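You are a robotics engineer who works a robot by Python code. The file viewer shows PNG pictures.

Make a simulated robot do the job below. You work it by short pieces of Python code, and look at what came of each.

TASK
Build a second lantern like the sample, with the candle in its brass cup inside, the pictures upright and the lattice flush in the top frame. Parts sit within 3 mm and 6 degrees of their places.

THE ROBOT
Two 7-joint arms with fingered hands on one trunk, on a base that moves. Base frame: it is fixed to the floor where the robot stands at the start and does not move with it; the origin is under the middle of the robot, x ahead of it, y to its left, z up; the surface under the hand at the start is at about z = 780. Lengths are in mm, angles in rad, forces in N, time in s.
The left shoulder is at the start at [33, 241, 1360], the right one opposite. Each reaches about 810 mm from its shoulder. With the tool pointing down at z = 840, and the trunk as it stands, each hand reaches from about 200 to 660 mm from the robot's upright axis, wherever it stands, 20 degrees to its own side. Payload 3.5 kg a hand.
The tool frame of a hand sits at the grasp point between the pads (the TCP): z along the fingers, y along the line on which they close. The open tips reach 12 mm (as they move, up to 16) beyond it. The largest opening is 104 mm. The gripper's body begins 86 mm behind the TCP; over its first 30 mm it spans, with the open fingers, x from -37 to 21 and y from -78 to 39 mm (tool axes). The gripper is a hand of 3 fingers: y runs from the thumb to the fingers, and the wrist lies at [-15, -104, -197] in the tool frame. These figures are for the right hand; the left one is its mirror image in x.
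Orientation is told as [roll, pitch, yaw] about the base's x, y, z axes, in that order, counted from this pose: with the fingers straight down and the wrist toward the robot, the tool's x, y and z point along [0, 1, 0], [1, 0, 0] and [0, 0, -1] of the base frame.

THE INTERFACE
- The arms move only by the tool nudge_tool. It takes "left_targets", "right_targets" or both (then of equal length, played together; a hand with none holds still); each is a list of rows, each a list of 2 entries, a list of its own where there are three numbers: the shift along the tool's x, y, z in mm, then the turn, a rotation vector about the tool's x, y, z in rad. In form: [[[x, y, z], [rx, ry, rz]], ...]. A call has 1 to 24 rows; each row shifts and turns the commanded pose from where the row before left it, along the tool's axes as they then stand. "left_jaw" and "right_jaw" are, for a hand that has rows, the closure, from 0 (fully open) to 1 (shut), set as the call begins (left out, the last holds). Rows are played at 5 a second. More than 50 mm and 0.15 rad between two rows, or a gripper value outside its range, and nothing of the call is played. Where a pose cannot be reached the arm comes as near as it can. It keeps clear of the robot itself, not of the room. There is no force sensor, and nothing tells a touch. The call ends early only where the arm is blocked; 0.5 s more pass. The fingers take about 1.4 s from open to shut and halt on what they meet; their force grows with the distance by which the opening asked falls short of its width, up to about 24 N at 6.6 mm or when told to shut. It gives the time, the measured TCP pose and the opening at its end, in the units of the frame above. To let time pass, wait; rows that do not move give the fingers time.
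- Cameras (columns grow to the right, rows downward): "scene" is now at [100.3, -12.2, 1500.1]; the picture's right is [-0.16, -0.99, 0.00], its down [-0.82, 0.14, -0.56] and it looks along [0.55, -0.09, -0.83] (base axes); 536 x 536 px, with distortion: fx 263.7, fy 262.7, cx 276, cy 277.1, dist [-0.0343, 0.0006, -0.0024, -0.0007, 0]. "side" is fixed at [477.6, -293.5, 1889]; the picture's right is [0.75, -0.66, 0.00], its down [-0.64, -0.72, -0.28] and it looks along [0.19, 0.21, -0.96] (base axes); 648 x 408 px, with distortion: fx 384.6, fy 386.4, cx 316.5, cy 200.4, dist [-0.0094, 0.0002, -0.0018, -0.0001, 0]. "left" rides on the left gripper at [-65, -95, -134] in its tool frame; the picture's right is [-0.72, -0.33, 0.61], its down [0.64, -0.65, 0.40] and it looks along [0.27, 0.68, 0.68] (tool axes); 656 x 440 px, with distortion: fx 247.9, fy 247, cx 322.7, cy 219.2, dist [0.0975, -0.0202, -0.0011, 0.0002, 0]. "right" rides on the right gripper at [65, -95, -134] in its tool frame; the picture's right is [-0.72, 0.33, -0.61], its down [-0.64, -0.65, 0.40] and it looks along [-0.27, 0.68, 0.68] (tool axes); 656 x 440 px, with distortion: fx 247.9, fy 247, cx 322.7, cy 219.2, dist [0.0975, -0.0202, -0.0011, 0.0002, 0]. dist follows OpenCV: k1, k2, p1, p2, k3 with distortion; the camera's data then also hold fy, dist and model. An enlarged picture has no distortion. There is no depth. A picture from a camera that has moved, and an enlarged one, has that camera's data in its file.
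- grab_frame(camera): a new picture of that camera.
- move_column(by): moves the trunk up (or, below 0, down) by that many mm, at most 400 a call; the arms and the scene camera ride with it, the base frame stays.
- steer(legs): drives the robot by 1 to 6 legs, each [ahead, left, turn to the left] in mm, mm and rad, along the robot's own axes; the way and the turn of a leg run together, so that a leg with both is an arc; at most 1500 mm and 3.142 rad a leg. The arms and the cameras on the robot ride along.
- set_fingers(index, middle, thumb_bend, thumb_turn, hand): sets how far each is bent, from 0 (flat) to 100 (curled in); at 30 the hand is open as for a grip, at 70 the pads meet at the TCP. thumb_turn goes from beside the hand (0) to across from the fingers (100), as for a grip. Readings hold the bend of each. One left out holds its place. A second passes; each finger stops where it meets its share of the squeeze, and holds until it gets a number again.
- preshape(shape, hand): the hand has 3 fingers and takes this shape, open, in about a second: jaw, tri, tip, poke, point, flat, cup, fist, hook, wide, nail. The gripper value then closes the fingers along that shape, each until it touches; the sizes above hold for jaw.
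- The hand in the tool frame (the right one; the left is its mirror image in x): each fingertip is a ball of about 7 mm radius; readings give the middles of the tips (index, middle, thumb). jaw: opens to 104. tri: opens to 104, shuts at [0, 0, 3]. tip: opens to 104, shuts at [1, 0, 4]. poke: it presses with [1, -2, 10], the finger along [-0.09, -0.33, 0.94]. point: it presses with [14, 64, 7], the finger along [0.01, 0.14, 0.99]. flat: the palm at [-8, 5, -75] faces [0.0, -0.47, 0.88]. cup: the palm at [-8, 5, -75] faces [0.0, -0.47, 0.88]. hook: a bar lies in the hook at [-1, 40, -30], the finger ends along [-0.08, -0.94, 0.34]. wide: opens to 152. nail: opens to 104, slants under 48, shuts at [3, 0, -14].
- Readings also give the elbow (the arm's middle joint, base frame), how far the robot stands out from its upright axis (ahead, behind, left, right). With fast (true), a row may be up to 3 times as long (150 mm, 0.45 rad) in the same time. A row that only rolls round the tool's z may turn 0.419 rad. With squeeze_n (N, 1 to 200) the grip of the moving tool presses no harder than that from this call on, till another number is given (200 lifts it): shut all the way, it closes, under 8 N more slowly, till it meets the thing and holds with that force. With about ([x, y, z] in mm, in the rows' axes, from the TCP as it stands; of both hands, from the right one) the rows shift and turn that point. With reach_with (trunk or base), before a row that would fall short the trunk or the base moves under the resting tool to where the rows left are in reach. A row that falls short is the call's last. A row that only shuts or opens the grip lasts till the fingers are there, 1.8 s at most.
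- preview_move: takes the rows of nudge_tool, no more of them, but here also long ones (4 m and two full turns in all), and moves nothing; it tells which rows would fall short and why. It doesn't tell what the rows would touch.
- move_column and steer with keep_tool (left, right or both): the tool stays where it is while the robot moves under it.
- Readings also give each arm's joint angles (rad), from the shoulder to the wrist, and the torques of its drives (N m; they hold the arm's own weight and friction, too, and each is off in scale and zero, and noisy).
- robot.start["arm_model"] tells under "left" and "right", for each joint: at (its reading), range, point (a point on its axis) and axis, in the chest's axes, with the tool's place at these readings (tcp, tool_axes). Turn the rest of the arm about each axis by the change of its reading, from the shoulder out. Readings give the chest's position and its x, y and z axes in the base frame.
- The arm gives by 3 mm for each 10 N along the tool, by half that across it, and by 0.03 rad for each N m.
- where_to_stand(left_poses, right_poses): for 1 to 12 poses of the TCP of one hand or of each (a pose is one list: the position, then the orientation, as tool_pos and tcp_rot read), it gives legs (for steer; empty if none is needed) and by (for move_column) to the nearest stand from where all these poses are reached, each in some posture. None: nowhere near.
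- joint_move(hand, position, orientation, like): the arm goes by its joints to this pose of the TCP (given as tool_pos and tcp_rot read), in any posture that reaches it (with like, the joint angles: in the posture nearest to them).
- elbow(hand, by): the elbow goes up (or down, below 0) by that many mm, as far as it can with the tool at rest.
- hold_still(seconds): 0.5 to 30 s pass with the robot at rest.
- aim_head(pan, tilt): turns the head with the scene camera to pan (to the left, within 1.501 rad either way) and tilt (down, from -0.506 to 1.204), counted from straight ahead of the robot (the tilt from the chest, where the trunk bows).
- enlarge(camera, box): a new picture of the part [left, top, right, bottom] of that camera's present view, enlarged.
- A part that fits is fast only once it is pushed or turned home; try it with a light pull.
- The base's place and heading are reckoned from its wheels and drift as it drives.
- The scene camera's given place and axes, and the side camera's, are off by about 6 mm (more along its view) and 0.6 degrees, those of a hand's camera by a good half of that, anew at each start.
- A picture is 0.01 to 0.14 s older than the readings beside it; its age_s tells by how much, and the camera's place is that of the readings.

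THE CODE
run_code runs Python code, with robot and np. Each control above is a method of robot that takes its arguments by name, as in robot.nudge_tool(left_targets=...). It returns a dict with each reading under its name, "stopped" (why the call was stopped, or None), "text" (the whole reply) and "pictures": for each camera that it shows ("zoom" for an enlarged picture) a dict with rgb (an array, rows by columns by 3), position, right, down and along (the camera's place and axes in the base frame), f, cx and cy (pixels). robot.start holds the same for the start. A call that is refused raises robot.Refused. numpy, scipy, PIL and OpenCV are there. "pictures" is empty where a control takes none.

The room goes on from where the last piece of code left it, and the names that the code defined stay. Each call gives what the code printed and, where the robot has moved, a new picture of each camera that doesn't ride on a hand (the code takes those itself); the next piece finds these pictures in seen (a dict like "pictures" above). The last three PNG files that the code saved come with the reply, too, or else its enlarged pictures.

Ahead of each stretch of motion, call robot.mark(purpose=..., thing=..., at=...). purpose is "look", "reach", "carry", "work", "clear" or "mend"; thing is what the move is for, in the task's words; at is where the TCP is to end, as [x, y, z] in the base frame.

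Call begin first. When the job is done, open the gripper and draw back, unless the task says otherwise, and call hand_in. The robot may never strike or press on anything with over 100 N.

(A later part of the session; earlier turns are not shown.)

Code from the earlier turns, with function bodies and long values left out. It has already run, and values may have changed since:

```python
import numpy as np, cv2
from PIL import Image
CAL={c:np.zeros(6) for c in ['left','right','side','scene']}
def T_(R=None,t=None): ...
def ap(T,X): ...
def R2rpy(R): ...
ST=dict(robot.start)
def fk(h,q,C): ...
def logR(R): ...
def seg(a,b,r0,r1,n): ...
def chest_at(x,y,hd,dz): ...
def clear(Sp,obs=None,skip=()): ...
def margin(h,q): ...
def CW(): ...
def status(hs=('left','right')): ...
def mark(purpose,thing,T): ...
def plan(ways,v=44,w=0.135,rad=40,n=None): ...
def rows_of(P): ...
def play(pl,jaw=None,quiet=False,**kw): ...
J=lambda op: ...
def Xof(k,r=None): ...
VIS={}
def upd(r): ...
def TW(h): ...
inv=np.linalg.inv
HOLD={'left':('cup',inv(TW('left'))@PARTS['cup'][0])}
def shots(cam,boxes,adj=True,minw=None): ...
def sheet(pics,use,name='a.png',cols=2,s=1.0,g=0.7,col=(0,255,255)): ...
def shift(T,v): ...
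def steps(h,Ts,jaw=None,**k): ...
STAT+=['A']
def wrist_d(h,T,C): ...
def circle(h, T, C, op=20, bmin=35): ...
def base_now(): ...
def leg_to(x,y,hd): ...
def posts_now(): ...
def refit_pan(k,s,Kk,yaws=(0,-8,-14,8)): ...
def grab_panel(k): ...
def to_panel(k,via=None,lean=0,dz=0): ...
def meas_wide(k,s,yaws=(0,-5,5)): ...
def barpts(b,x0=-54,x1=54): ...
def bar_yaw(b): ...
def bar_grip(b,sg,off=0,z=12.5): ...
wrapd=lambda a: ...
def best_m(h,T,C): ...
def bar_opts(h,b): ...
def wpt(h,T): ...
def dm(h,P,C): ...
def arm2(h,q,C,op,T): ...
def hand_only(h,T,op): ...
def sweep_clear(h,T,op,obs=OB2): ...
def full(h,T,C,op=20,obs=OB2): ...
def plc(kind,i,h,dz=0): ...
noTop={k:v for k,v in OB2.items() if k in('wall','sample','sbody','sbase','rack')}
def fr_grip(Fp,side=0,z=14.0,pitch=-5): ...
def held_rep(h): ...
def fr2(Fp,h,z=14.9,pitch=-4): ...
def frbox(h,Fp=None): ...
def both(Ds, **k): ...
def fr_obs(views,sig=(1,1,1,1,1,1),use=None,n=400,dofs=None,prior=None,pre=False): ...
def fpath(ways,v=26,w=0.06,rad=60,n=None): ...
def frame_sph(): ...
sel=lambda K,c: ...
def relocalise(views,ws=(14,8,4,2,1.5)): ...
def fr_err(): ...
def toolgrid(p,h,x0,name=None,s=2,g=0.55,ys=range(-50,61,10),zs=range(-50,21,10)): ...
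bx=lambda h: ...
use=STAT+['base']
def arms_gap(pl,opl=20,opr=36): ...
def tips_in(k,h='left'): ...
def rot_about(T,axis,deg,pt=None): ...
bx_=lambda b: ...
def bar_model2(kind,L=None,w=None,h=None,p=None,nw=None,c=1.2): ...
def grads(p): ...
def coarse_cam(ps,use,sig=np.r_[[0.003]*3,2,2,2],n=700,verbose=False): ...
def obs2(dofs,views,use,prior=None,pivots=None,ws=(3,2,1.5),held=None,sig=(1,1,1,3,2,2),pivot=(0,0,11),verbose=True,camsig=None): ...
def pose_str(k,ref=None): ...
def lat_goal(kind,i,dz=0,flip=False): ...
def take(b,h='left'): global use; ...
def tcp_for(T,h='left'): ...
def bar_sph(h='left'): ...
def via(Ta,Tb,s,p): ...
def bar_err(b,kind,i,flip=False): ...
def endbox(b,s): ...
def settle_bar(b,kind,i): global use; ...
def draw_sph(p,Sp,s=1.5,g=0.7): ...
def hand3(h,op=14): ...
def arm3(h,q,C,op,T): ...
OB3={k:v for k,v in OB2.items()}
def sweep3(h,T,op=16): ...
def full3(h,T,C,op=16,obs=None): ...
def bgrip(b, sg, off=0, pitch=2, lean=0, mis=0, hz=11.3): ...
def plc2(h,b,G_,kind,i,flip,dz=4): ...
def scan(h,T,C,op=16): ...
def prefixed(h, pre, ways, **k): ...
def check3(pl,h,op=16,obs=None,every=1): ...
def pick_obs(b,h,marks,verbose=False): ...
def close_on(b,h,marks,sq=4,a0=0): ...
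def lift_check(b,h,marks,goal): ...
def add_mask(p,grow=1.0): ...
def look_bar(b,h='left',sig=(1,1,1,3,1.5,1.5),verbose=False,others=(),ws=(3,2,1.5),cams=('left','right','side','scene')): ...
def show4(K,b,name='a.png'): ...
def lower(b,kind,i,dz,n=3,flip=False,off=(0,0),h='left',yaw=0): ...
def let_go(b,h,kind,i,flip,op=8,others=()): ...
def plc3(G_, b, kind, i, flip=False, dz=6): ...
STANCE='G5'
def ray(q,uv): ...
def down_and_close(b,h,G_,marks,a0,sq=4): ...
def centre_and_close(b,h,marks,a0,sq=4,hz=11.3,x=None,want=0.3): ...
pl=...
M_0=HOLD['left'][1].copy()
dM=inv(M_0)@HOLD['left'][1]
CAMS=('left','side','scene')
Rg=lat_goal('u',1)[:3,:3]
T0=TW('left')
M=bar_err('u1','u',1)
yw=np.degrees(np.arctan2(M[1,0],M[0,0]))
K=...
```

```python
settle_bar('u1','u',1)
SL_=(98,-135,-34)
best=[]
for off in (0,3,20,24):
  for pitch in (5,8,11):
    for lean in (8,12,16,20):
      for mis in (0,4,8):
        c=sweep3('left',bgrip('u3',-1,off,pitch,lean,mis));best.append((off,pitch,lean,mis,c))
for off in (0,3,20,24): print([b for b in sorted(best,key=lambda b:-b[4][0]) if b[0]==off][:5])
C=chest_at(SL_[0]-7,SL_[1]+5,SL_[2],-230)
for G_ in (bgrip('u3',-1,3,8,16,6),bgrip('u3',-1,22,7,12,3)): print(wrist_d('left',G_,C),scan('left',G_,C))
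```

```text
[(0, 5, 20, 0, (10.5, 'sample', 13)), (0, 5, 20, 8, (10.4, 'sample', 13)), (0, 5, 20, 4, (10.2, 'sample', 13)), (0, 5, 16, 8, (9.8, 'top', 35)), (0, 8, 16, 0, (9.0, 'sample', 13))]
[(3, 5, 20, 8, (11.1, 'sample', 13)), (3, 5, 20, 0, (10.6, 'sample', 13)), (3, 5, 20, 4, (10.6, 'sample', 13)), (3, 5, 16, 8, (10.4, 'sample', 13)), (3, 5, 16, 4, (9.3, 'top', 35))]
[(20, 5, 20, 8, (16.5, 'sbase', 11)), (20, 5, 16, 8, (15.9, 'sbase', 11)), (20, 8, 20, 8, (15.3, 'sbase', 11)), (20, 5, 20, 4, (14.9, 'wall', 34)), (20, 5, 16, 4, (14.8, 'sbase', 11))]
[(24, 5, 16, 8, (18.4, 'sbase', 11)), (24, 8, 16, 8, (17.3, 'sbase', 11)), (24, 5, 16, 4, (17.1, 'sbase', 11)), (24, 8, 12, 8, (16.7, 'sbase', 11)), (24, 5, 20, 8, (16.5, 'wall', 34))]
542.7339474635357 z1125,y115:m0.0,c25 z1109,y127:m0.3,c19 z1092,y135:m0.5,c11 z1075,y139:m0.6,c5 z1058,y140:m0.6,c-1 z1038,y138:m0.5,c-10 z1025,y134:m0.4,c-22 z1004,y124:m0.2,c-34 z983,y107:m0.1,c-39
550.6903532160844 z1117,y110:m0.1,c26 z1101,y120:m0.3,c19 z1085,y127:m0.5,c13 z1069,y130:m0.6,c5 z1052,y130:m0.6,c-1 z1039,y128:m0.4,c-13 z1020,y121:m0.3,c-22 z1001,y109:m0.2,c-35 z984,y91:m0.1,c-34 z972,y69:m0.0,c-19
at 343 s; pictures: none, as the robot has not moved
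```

```python
G3=bgrip('u3',-1,23,6,14,5);print(sweep3('left',G3))
for g in [(0,4,14,3),(0,3,13,6),(0,2,16,6),(0,3,16,9),(10,3,12,6),(-10,3,18,6)]: print(g,sweep3('left',bgrip('d2',1,*g)),sweep3('left',bgrip('d2',1,*g),op=12))
Gd2=bgrip('d2',1,0,3,14,6)
def scan2(h,T,C,op=16):
    o=circle(h,T,C,op);nh=len(hand3(h));o=sorted([x for x in o if x[0]>0.03 and x[4][2]>1000],key=lambda x:x[3][2])
    return 'd%d '%wrist_d(h,T,C)+' '.join('%d:%.1f/%d'%(x[4][2],x[0],clear(arm3(h,x[3],C,op,T)[nh:],OB3)[0]) for x in o[::3])
for st in [(90,-200,-42),(90,-200,-52),(88,-240,-48),(93,-160,-52)]:
    for dz in (-150,-230):
        C=chest_at(st[0]-6,st[1]+5,st[2],dz)
        print(st,dz,'u3',scan2('left',G3,C),'\n        d2',scan2('left',Gd2,C),'\n        pl',full3('left',plc3(bgrip('u3',-1,23,-1,14),'u3','u',0),C,obs=noTop)[1][:9],'dpl',full3('left',plc3(bgrip('d2',1,0,-1,14),'d2','d',1,True),C,obs=noTop)[1][:9],'d1',wrist_d('left',bgrip('d1',-1,0,6,-12),C).round())
```

```text
(16.1, 'sbase', 11)
(0, 4, 14, 3) (11.6, 'wall', 13) (11.9, 'wall', 16)
(0, 3, 13, 6) (12.8, 'wall', 13) (13.5, 'wall', 16)
(0, 2, 16, 6) (12.8, 'wall', 13) (13.6, 'wall', 16)
(0, 3, 16, 9) (12.7, 'wall', 13) (12.7, 'wall', 16)
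(10, 3, 12, 6) (10.2, 'wall', 13) (11.0, 'wall', 16)
(-10, 3, 18, 6) (14.6, 'wall', 13) (14.7, 'wall', 16)
(90, -200, -42) -150 u3 d600  
        d2 d534 1175:0.1/29 1165:0.4/26 1155:0.7/24 1146:1.0/22 1136:1.0/19 1128:1.0/14 1112:1.0/10 1089:1.0/3 1061:1.0/-6 1032:0.9/-10 1007:0.9/0 
        pl m0.16(j2) dpl m0.36(j2) d1 645.0
(90, -200, -42) -230 u3 d563 1105:0.1/27 1096:0.3/28 1086:0.4/28 1077:0.5/23 1066:0.5/18 1058:0.4/10 1044:0.3/2 1029:0.2/-3 1013:0.1/-1 
        d2 d494 1111:0.1/8 1113:0.4/8 1115:0.6/9 1116:0.9/9 1117:1.0/10 1118:1.0/10 1120:1.0/11 1197:0.2/35 1201:0.2/32 1203:0.3/33 1199:0.4/34 1187:0.5/32 1169:0.7/28 1148:0.8/22 
        pl m0.15(j2) dpl m0.36(j2) d1 627.0
(90, -200, -52) -150 u3 d594  
        d2 d529 1183:0.1/31 1182:0.4/31 1181:0.7/30 1181:1.0/30 1180:1.0/30 1179:1.0/30 1178:1.0/30 1176:0.8/29 1170:0.6/27 1147:0.6/20 1110:0.8/11 1072:0.9/0 1037:1.0/-4 
        pl m0.42(j2) dpl m0.46(j2) d1 668.0
(90, -200, -52) -230 u3 d562 1106:0.1/26 1104:0.2/27 1102:0.2/27 1101:0.3/27 1099:0.3/27 1096:0.4/27 1093:0.4/28 1087:0.5/28 1074:0.4/24 1054:0.3/14 1032:0.2/8 1012:0.1/13 
        d2 d494 1034:0.3/-20 1061:0.3/-10 1085:0.3/0 1113:0.5/10 1134:0.6/17 1151:0.7/22 1164:0.8/25 1173:0.7/30 1185:0.7/32 1196:0.6/35 1203:0.6/32 1200:0.2/19 1200:0.5/20 1201:0.5/23 1201:0.5/25 
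        pl m0.08(j2) dpl m0.22(j2) d1 656.0
(88, -240, -48) -150 u3 d609  
        d2 d544 1174:0.1/32 1170:0.4/31 1167:0.7/31 1164:0.9/31 1161:0.9/30 1157:0.9/29 1150:0.9/28 1138:0.9/25 1116:0.9/19 1085:0.9/11 1054:0.9/7 1027:0.9/13 1008:0.9/19 
        pl m0.42(j2) dpl m0.28(j2) d1 692.0
(88, -240, -48) -230 u3 d577 1084:0.1/25 1080:0.2/25 1077:0.4/26 1072:0.4/26 1065:0.3/27 1058:0.3/27 1049:0.2/27 1040:0.2/27 1031:0.1/27 1024:0.1/19 
        d2 d509 1051:0.2/-9 1025:0.2/-14 1084:0.2/4 1108:0.4/13 1124:0.6/19 1136:0.8/23 1146:0.8/25 1153:0.8/29 1163:0.8/31 1174:0.7/32 1185:0.6/33 1190:0.3/22 1191:0.5/25 1192:0.5/29 1192:0.5/32 
        pl m0.13(j2) dpl m0.30(j2) d1 679.0
(93, -160, -52) -150 u3 d581 1107:0.1/26 1105:0.3/26 1101:0.3/27 1097:0.3/27 1093:0.3/27 1089:0.3/27 1086:0.3/27 1083:0.3/27 1081:0.3/26 1080:0.2/25 
        d2 d516 1184:0.1/27 1183:0.4/26 1181:0.7/26 1180:1.0/26 1180:1.0/25 1179:1.0/25 1177:1.0/24 1173:0.9/23 1164:0.7/20 1135:0.7/11 1095:0.9/0 1054:0.9/-12 1018:0.9/-16 
        pl m0.32(j2) dpl m0.40(j2) d1 635.0
(93, -160, -52) -230 u3 d547 1111:0.0/29 1109:0.3/29 1108:0.3/28 1107:0.3/28 1107:0.4/27 1106:0.4/27 1104:0.4/26 1102:0.4/25 1096:0.5/21 1078:0.5/11 1049:0.4/-4 1020:0.2/-19 
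        d2 d478 1024:0.2/-28 1053:0.2/-16 1088:0.3/-3 1114:0.5/5 1133:0.7/11 1148:0.8/16 1162:0.8/20 1171:0.7/25 1185:0.7/29 1199:0.6/32 1208:0.1/19 1210:0.4/20 1211:0.4/22 1214:0.4/25 1213:0.5/29 
        pl m0.04(j2) dpl m0.19(j2) d1 621.0
at 343 s; pictures: none, as the robot has not moved
```

```python
SL_=(95,-170,-46)
TL=TW('left');Lup=T_(G3[:3,:3],[680,95,1068])
pl=prefixed('left',[shift(TL,[0,0,6])],{'left':[shift(TL,[0,0,55]),Lup]},rad=20)
check3(pl,'left',op=8,every=3);pv=robot.preview_move(left_targets=rows_of(pl['left']))['text'].split('\n')[0];print(pv)
for s in (0,0.33,0.66,1): print(full3('left',Lup,chest_at(118-29*s,205-375*s,-18.4-27.6*(s==1),-230))[1])
print(base_now()[:3,3],CW()[:3,3],chest_at(124,205,-18.4,-230)[:3,3])
```

```text
0 [ 689.  178. 1004.] m0.19 e0.0 elb [ 571.  394. 1232.] hand (1.3, 'top', 0) arm (172.5, 'top', 2)
3 [ 688.  170. 1055.] m0.26 e0.0 elb [ 559.  410. 1258.] hand (52.2, 'top', 0) arm (225.5, 'top', 2)
6 [ 686.  155. 1058.] m0.45 e0.0 elb [ 563.  438. 1246.] hand (54.6, 'top', 9) arm (233.2, 'top', 6)
9 [ 685.  139. 1060.] m0.60 e0.0 elb [ 569.  453. 1226.] hand (56.8, 'top', 9) arm (231.8, 'top', 6)
12 [ 683.  123. 1063.] m0.65 e0.0 elb [ 577.  446. 1203.] hand (59.4, 'top', 9) arm (203.6, 'wall', 0)
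15 [ 681.  107. 1066.] m0.56 e0.0 elb [ 584.  414. 1184.] hand (62.5, 'top', 9) arm (158.3, 'wall', 0)
18 [ 680.   95. 1068.] m0.39 e0.0 elb [ 583.  369. 1178.] hand (65.4, 'top', 9) arm (124.2, 'wall', 0)
every row is in reach
m0.47(j6) b153 c124(wall,0) d535 ez1184
m0.46(j6) b201 c125(wall,0) d502 ez1191
m0.40(j6) b233 c129(wall,0) d499 ez1215
m0.22(j5) b260 c136(wall,2) d504 ez1254
[125.76 205.82  -0.02] [ 192.36  185.35 1127.79] [ 204.65  178.17 1131.  ]
at 343 s; pictures: scene, side
```

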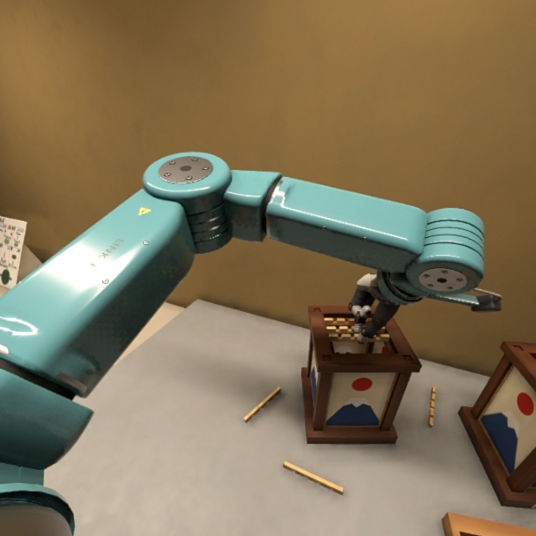

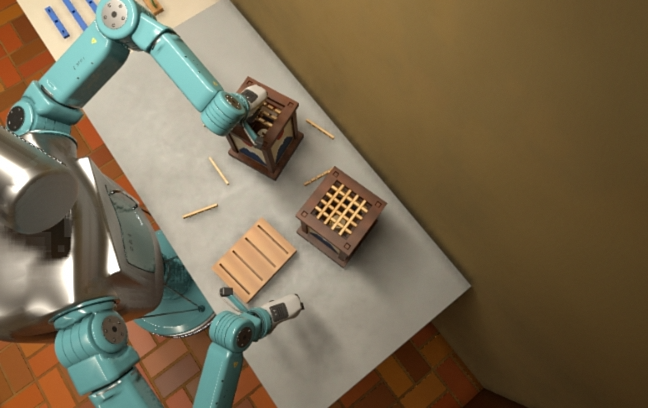

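```python
mark('reach','lattice bar',G3);play(pl)
b=base_now();h0=np.degrees(np.arctan2(b[1,0],b[0,0]))
legs=[leg_to(SL_[0],SL_[1],h0),[0.,0.,float(np.radians(SL_[2]-h0))]];print(legs)
r=upd(robot.steer(legs=legs,keep_tool='left'));print(r['text'][:60],ST['robot x, y, heading'],ST['chest position'])
CAL['G6']=CAL[STANCE].copy();STANCE='G6';status()
upd(robot.aim_head(pan=1.15,tilt=0.55))
K=shots('left',[Xof('frame'),Xof('sample')],adj=False)+shots('scene',[Xof('base'),Xof('sample')],adj=False)
sheet(K,use,'a.png')
```

```text
left at [ 678.16   96.04 1067.71] [-14.21   6.82 -98.32] err [-1.84  1.04 -0.29] [-0.19  0.18 -0.05] open 6.0 elb [586.5, 379.0, 1184.7]
[[89.40685848124942, -366.32705969342146, 2.2960665752652475e-09], [0.0, 0.0, -0.48180613280748735]]
time_s: 357.1
left_tool_pos: [680.6, 99.0, 1067.4]
left_tcp_ [94.4, -169.6, -0.509] [157.8, -205.6, 1133.2]
left [ 676.54   94.65 1067.41] [-13.86   6.93 -97.98] open 6.0 q [ 2.18  1.41 -1.57  1.2   2.1  -2.02 -1.07] elb [500.5, 215.3, 1160.0]
right [ 310.92 -665.34  891.84] [ -0.06  -0.12 -32.95] open 8.0 q [ 0.47  1.31 -0.34  2.42  0.83 -1.36  0.98] elb [-41.2, -701.5, 1051.8]
at 358 s; pictures: scene, side, a.png
```

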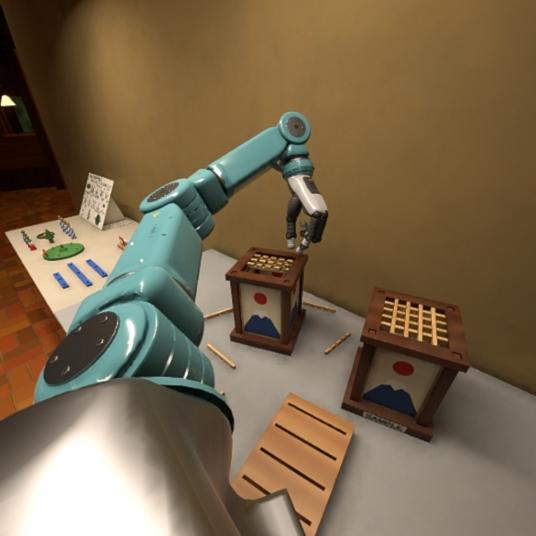

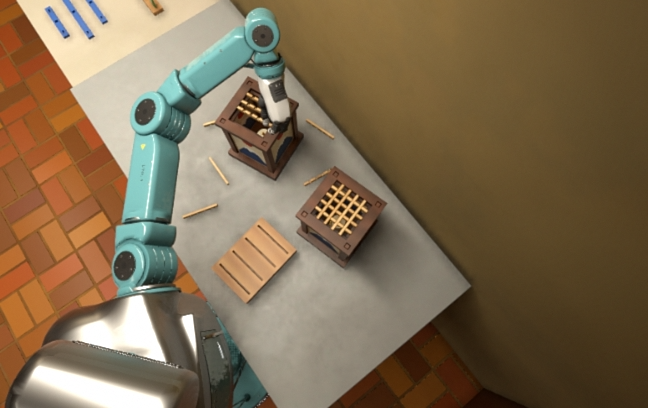

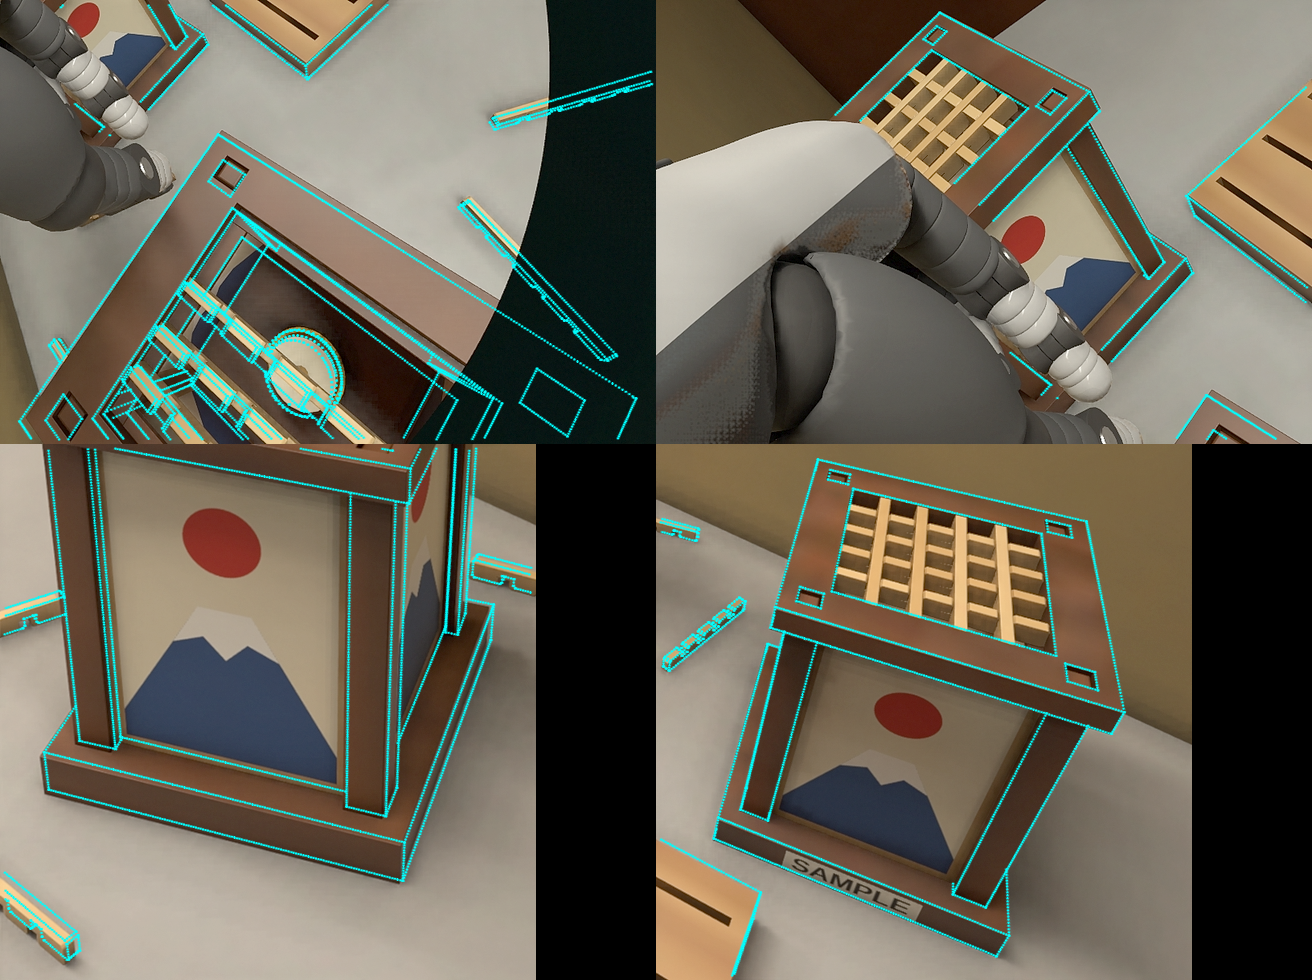

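```python
print([l for l in r['text'].split('\n') if 'short' in l or 'keep' in l or 'stop' in l][:3])
r=upd(robot.steer(legs=[[0.,0.,float(np.radians(-16.5))]]));print(ST['robot x, y, heading'],ST['chest position']);status(('left',))
Ks=relocalise({'left':['sample','rack','u3','base'],'scene':['base','frame','sample','rack']},ws=(14,8,4,2,1.5))
K=obs2({'u3':'xyc','d2':'xyc','u1':'xyc','u2':'xyc','u4':'xyc','frame':'xyc'},{'left':['u3','sample','frame'],'scene':['u3','frame','d2'],'side':['u3','frame','d2']},use,prior={k:0.4 for k in('u3','d2','u1','u2','u4','frame')})
bar_err('u1','u',1);bar_err('u4','u',2,True);bar_err('u2','u',3)
sheet(Ks+sel(K,'side')[:2],use,'a.png')
G3=bgrip('u3',-1,23,6,14,5,hz=11.3);print(scan2('left',G3,CW()))
```

```text
['cut short: leg 2']
[101.3, -174.4, -0.799] [146.2, -220.7, 1132.3]
left [ 729.23  -81.48 1067.32] [ -13.81    6.93 -114.59] open 6.0 q [ 2.18  1.41 -1.57  1.2   2.1  -2.02 -1.06] elb [592.3, 87.3, 1158.9]
  le:701/713(0.17) le:541/604(0.15) le:566/578(0.30) le:25/546(0.60)
  left adj [0.22 0.16 0.19] [-1.45  1.55  0.46] sd [0.28 0.28 0.19 0.09 0.13 0.1 ]
  sc:573/578(0.35) sc:443/448(0.40) sc:974/986(0.17) sc:261/484(0.16)
  scene adj [-0.01  0.26  0.16] [-0.65 -1.05  1.32] sd [0.31 0.28 0.24 0.2  0.19 0.13]
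left [ 0.02 -0.04 -0.18] [ 0.36 -0.33  2.49] sd [0.15 0.12 0.16]
right [-0.22  0.2  -0.07] [ 0.42 -2.   -0.72] sd [0.16 0.16 0.17]
scene [-0.08 -0.29 -0.12] [ 0.39  7.95 -4.69] sd [0.18 0.2  0.21]
G6 [-0.01  0.   -0.75] [-2.78  3.97  0.04] rms [0.06 0.07 0.06 0.63 0.67 0.64]
  le:718/735(0.28) le:870/885(0.16) sc:1099/1120(0.18) sc:538/546(0.34) sc:1294/1331(0.21) si:783/805(0.19) si:541/695(0.14) si:417/429(0.11)
  u3.x=-0.20(0.06)  u3.y=-0.08(0.04)  u3.c=-0.08(0.03)  d2.x=-0.12(0.07)  d2.y=-0.11(0.12)  d2.c=0.03(0.11)  u1.x=-0.04(0.33)  u1.y=0.09(0.35)  u1.c=0.01(0.35)  u2.x=-0.08(0.20)  u2.y=0.12(0.23)  u2.c=0.06(0.25)  u4.x=-0.04(0.30)  u4.y=0.12(0.33)  u4.c=0.01(0.33)  frame.x=-0.18(0.08)  frame.y=0.05(0.05)  frame.c=-0.01(0.04)
   left adj [ 0.15  0.05 -0.01] [0.23 0.54 0.38] sd 0.18
   scene adj [-0.02  0.04  0.02] [ 0.16 -0.39  0.07] sd 0.20
u1 vs slot: bottom centre [-0.24 -0.05  0.  ] rpy [ 0.    0.   -0.09] ends [[-53.83, 0.04, 0.0], [53.36, -0.14, 0.0]]
u4 vs slot: bottom centre [ 0.01 -0.46  0.  ] rpy [0.   0.   1.26] ends [[-53.57, -1.63, 0.0], [53.59, 0.72, 0.0]]
u2 vs slot: bottom centre [ 0.44 -0.17  0.  ] rpy [ 0.    0.   -1.55] ends [[-53.14, 1.28, 0.0], [54.01, -1.62, 0.0]]
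d554 1113:0.1/28 1104:0.3/27 1096:0.4/24 1088:0.5/20 1079:0.6/16 1072:0.5/10 1059:0.4/3 1042:0.4/-6 1021:0.3/-19
at 360 s; pictures: scene, side, a.png
```

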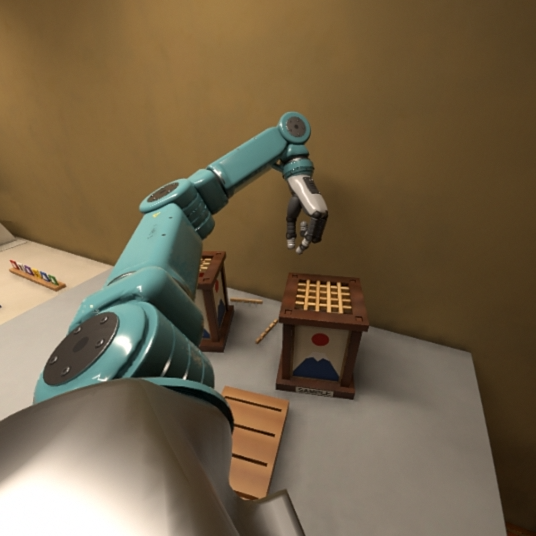

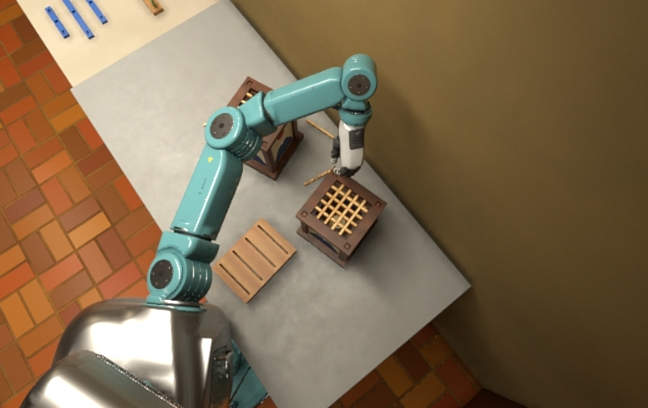

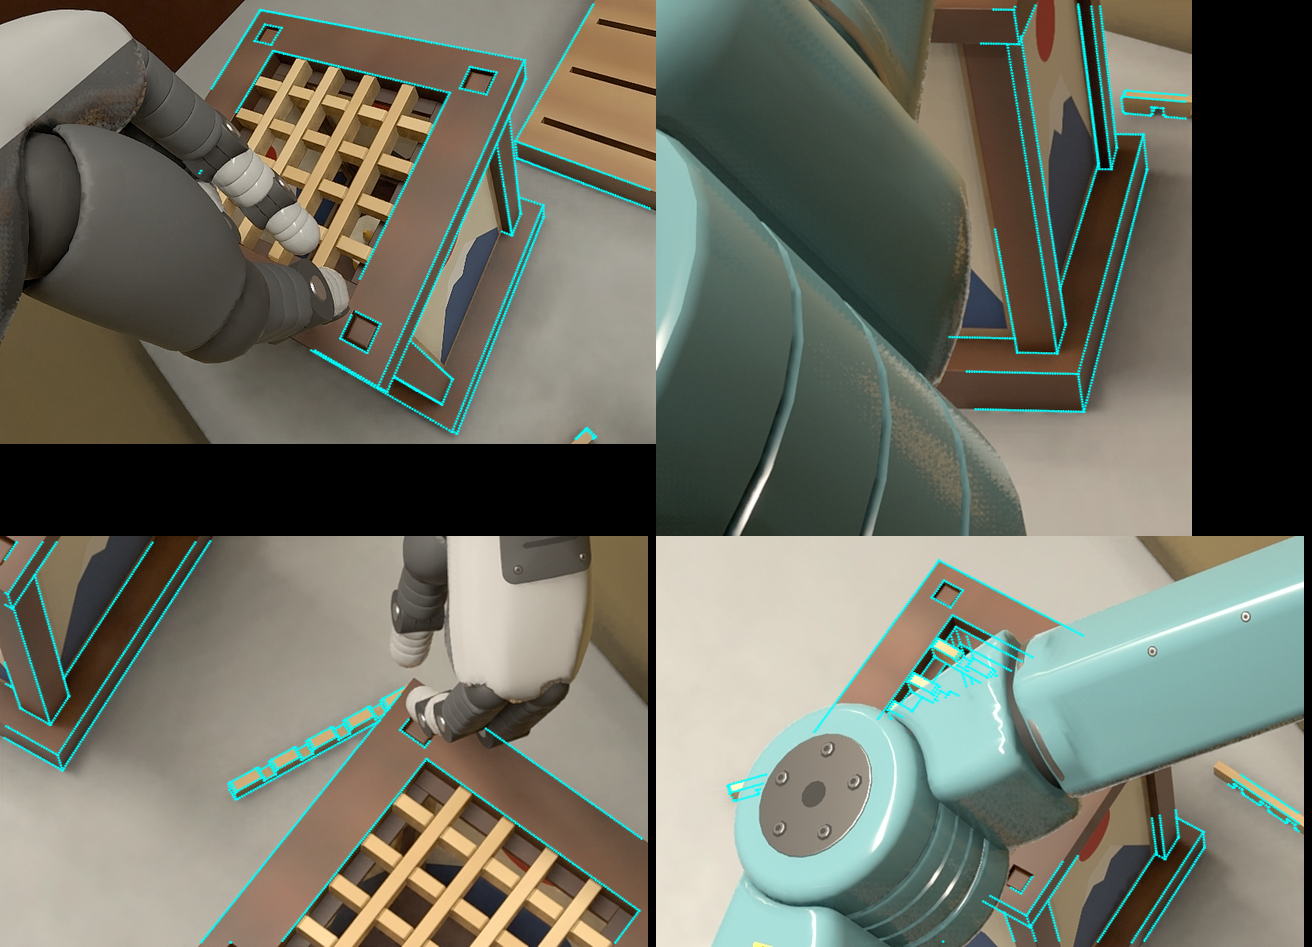

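```python
def arm3(h,q,C,op,T):
    Tq,P,A=fk(h,q,C);H=hand3(h,op);H[:,:3]=ap(T,H[:,:3]);w=P[5]
    f=(P[4]-w)/np.linalg.norm(P[4]-w);u=(P[2]-P[1])/np.linalg.norm(P[2]-P[1])
    return np.concatenate([H,seg(w-17*A[5],w+17*A[5],35,35,3),seg(w,w+235*f,36,42,12)[1:],seg(P[3]-18*A[3],P[3]+18*A[3],46,46,3),seg(P[1]+255*u,P[1],50,56,6)])
Sp=arm3('left',np.array(ST['left_joint angles']),CW(),6,TW('left'));hb=Sp[:,:3];hb=np.r_[hb+40,hb-40]
im=draw_sph(shots('side',[hb],adj=False)[0],Sp,s=1.6);Image.fromarray(im).save('a.png')
im=draw_sph(shots('scene',[hb[:52]],adj=False)[0],Sp,s=1.3);Image.fromarray(im).save('b.png')
print(scan2('left',G3,CW()))
pl=plan({'left':[shift(G3,[0,4,255]),shift(G3,[0,4,200]),shift(G3,[0,0,30])]},v=32,rad=25);check3(pl,'left')
```

```text
d554 1113:0.1/28 1104:0.3/24 1096:0.4/20 1088:0.5/16 1079:0.6/12 1072:0.5/4 1059:0.4/-4 1042:0.4/-16 1021:0.3/-34
0 [ 738.  -72. 1065.] m0.00 e0.0 elb [ 588.   86. 1164.] hand (51.3, 'wall', 34) arm (40.7, 'wall', 0)
1 [ 750.  -51. 1060.] m0.00 e0.0 elb [ 585.   90. 1163.] hand (45.3, 'wall', 34) arm (36.0, 'wall', 0)
2 [ 765.  -26. 1053.] m0.00 e0.0 elb [ 584.   92. 1163.] hand (38.9, 'wall', 34) arm (31.3, 'wall', 0)
3 [ 776.   -8. 1036.] m0.03 e0.0 elb [ 583.   95. 1158.] hand (34.4, 'wall', 34) arm (28.4, 'wall', 0)
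4 [ 777.   -6. 1007.] m0.10 e0.0 elb [ 579.  102. 1148.] hand (34.0, 'wall', 34) arm (28.5, 'wall', 0)
5 [777.  -6. 978.] m0.18 e0.0 elb [ 576.  107. 1140.] hand (23.4, 'sample', 12) arm (29.0, 'wall', 0)
6 [777.  -7. 949.] m0.26 e0.0 elb [ 575.  110. 1134.] hand (19.9, 'sample', 13) arm (29.6, 'wall', 0)
7 [777.  -8. 920.] m0.34 e0.0 elb [ 575.  110. 1130.] hand (21.7, 'sample', 14) arm (30.3, 'wall', 0)
8 [777.  -8. 890.] m0.42 e0.0 elb [ 576.  107. 1126.] hand (26.7, 'sample', 21) arm (31.2, 'wall', 0)
9 [777.  -9. 861.] m0.50 e0.0 elb [ 580.  102. 1121.] hand (28.0, 'sbody', 13) arm (32.2, 'wall', 0)
10 [777. -10. 836.] m0.50 e0.0 elb [ 584.   95. 1116.] hand (20.9, 'top', 35) arm (31.9, 'wall', 2)
11 [777. -10. 823.] m0.46 e0.0 elb [ 587.   91. 1112.] hand (19.4, 'top', 35) arm (31.4, 'wall', 2)
at 360 s; pictures: a.png, b.png
```

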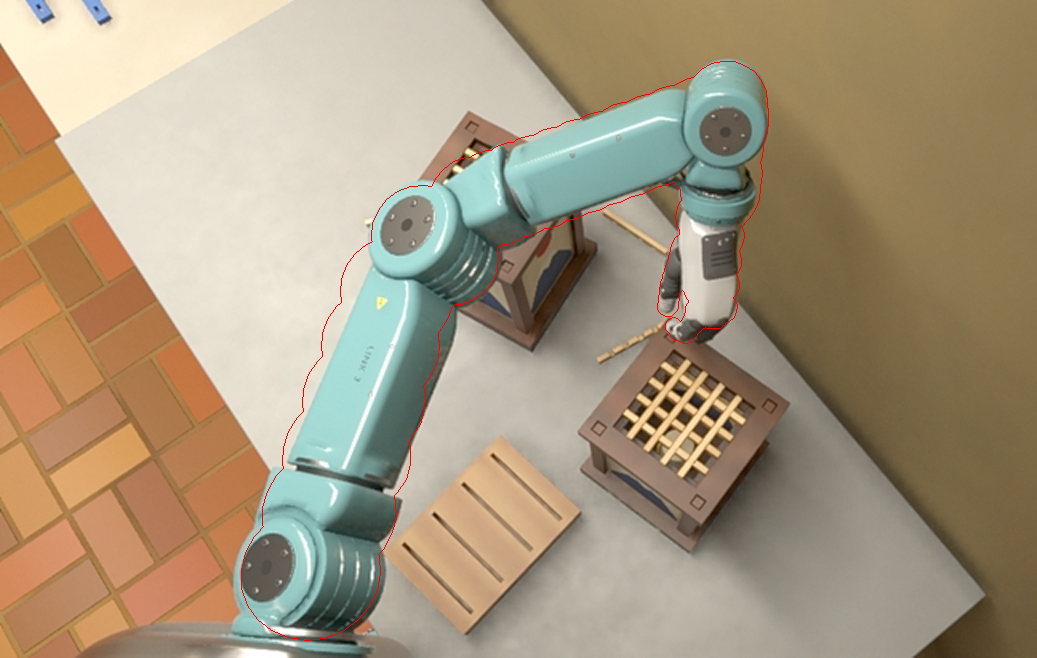

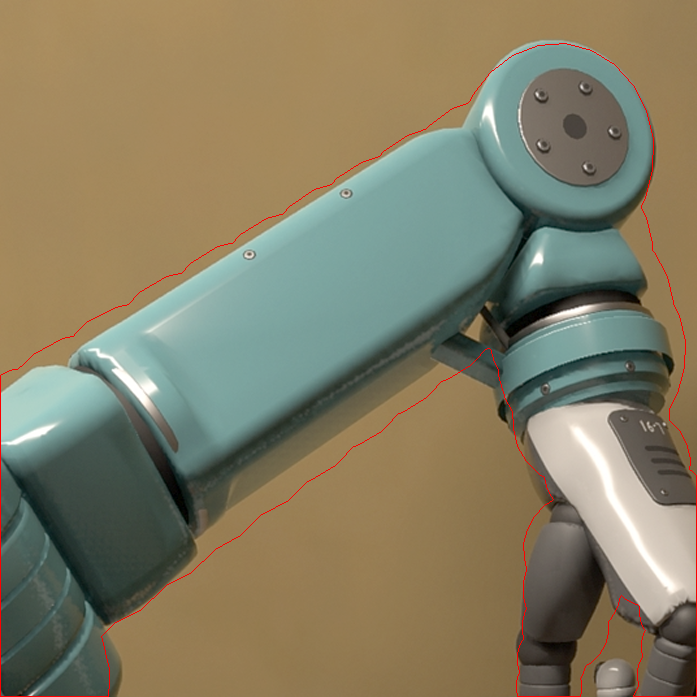

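```python
pl=plan({'left':[shift(G3,[0,4,255]),shift(G3,[0,4,200]),shift(G3,[0,1,55])]},v=32,rad=25)
pv=robot.preview_move(left_targets=rows_of(pl['left']+[G3]))['text'].split('\n')[0];print(pv);assert pv.startswith('every')
mark('reach','lattice bar',G3);play(pl,jaw={'left':J(15)},squeeze_n=13)
K=pick_obs('u3','left',['sample','rack','base'],True)
G3=bgrip('u3',-1,22.5,6,14,4,hz=11.3);pl=plan({'left':[G3]},v=14);check3(pl,'left')
Sp=arm3('left',np.array(ST['left_joint angles']),CW(),15,TW('left'));hb=Sp[:44,:3];hb=np.r_[hb+30,hb-30]
sheet(sel(K,'left')[:2]+shots('side',[hb],adj=False)+shots('scene',[hb],adj=False),use,'a.png')
```

```text
every row is in reach
left at [777.58  -7.89 847.39] [-14.04   7.21 -98.56] err [ 0.82  0.98 -0.98] [ 0.18 -0.04 -0.23] open 11.9 elb [583.9, 100.4, 1120.3]
  le:499/554(0.22) le:1004/1007(0.22) le:644/644(0.10) le:581/585(0.17) si:769/787(0.27) sc:1043/1071(0.20)
  u3.x=0.06(0.04)  u3.y=0.14(0.03)  u3.c=0.09(0.04)
   left adj [-0.06 -0.05 -0.1 ] [-0.35 -0.79  0.62] sd 0.08
   scene adj [-0.01 -0.03  0.01] [ 0.63 -0.09  0.63] sd 0.43
TW [777.12  -8.07 847.64] TR [777.58  -7.89 847.39] tips [[23.5, -12.6, 62.9], [21.9, 16.2, 66.7]] closed [[23.4, -8.1, 63.8], [22.5, 12.1, 67.2]] [63.0, 93.0, 67.0, 100.0] 11.9
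0 [777.  -8. 834.] m0.48 e0.0 elb [ 585.   90. 1117.] hand (19.5, 'top', 35) arm (31.1, 'wall', 2)
1 [777.  -9. 821.] m0.45 e0.0 elb [ 588.   86. 1112.] hand (18.5, 'top', 35) arm (30.4, 'wall', 2)
2 [777.  -9. 807.] m0.41 e0.0 elb [ 591.   80. 1106.] hand (18.6, 'top', 35) arm (28.8, 'top', 6)
3 [776. -10. 793.] m0.38 e0.0 elb [ 593.   74. 1099.] hand (15.4, 'sbase', 11) arm (22.1, 'top', 7)
at 363 s; pictures: scene, side, a.png
```

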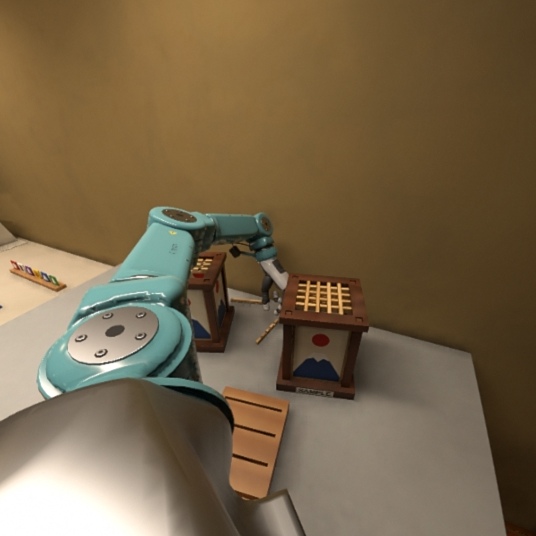

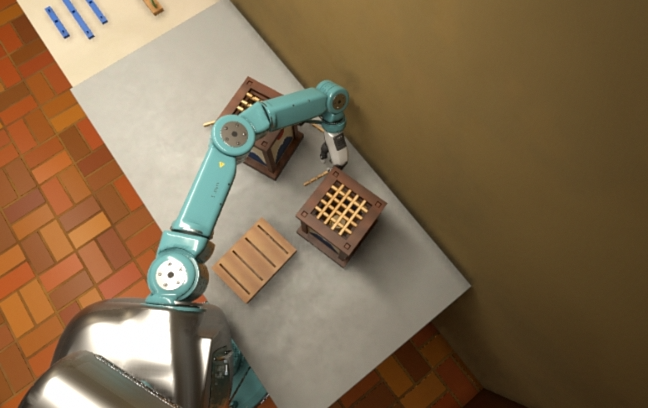

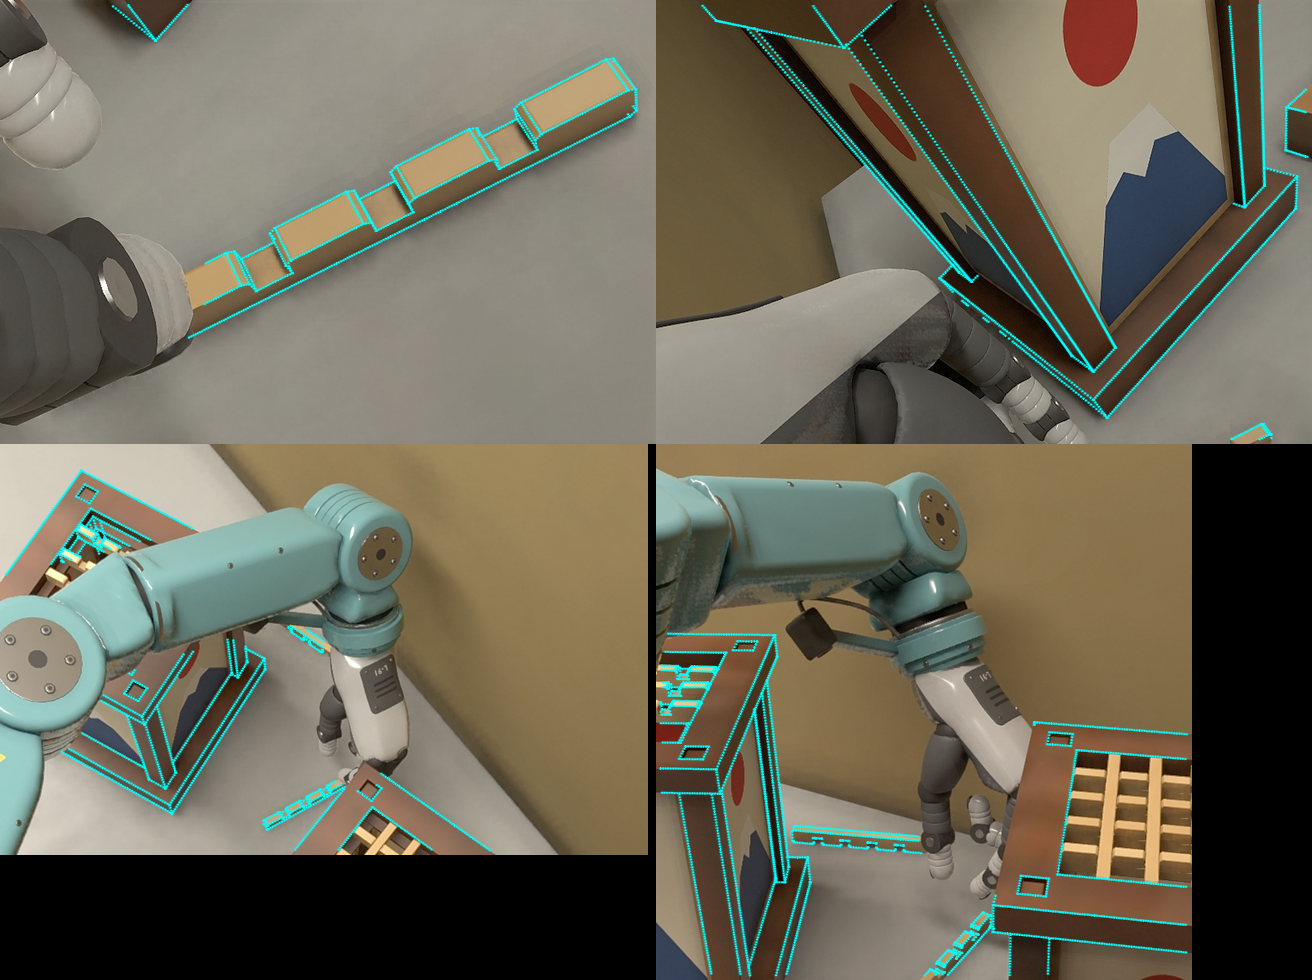

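```python
status();print(STAT,HOLD,VIS)
for b in ['u1','u2','u3','u4','d1','d2','d3','d4','frame']: print(pose_str(b))
print(G3[:3,3],np.degrees(R2rpy(G3[:3,:3])))
```

```text
left [777.12  -8.07 847.64] [-14.01   7.23 -98.55] open 11.9 q [ 1.74  1.47 -1.91  0.93  2.34 -1.47 -1.5 ] elb [583.9, 100.4, 1120.3]
right [ 161.16 -704.83  893.21] [ -0.01  -0.12 -49.8 ] open 8.0 q [ 0.46  1.3  -0.34  2.42  0.82 -1.35  0.98] elb [-183.8, -644.3, 1051.7]
['sample', 'u3', 'd2', 'd1', 'd3', 'd4', 'rack', 'candle', 'cup', 'A', 'D', 'C', 'B', 'P4', 'P3', 'P2', 'P1', 'frame', 'u2', 'u4', 'u1'] {} {'left': array([[  0.96,  -0.15,  -0.22, 777.12],
       [ -0.11,  -0.98,   0.16,  -8.07],
       [ -0.24,  -0.13,  -0.96, 847.64],
       [  0.  ,   0.  ,   0.  ,   1.  ]])}
u1 at [689.07 179.06 977.69] rpy [  0.     0.   107.87]
u2 at [730.96 193.35 977.69] rpy [  0.     0.   106.41]
u3 at [753.62  -4.16 778.94] rpy [  0.     0.   -11.63]
u4 at [709.51 185.93 977.69] rpy [  0.     0.   -70.78]
d1 at [643.21 346.5  778.94] rpy [  0.     0.   -24.14]
d2 at [861.51 112.31 778.94] rpy [  0.     0.   -78.15]
d3 at [536.05 215.01 778.94] rpy [  0.     0.   -95.62]
d4 at [416.98 151.4  778.94] rpy [  0.     0.   -20.68]
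frame at [699.45 182.68 973.85] rpy [-0.04  0.   17.96]
[776.33  -9.59 793.37] [-14.07   6.79 -99.21]
at 363 s; pictures: none, as the robot has not moved
```

```python
mark('reach','lattice bar',G3)
K,ok=down_and_close('u3','left',G3,['sample','rack','base'],a0=9);print(ok);status(['left']);show4(K,'u3')
```

```text
left at [776.43 -11.78 793.69] [-14.04   6.7  -99.02] err [ 0.1  -2.19  0.32] [-0.1  -0.01  0.19] open 11.9 elb [595.8, 78.3, 1103.0]
TW [776.23 -10.86 793.5 ] TR [776.43 -11.78 793.69] tips [[23.0, -15.5, 8.9], [21.7, 13.4, 12.4]] closed [[22.9, -10.9, 9.8], [22.2, 9.3, 13.0]] [63.0, 93.0, 67.0, 100.0] 11.9
offset toward the index 0.81, mean height 11.37
left opening 0.5 tips [[-0.6, 8.4, 3.7], [9.5, -3.3, -49.1], [-0.4, -8.0, 3.0]] bend [67.0, 94.0, 70.0, 100.0] t 364.7
u3 at [0.38 0.79 1.21] rpy [13.15 -0.31 -1.25] [[22.4, -7.5, 10.9], [21.7, 8.8, 9.7]]
True
left [776.48 -10.51 793.56] [-14.07   6.76 -99.11] open 0.5 q [ 1.54  1.38 -1.94  0.81  2.52 -1.38 -1.65] elb [595.8, 78.3, 1103.0]
at 365 s; pictures: scene, side, a.png
```

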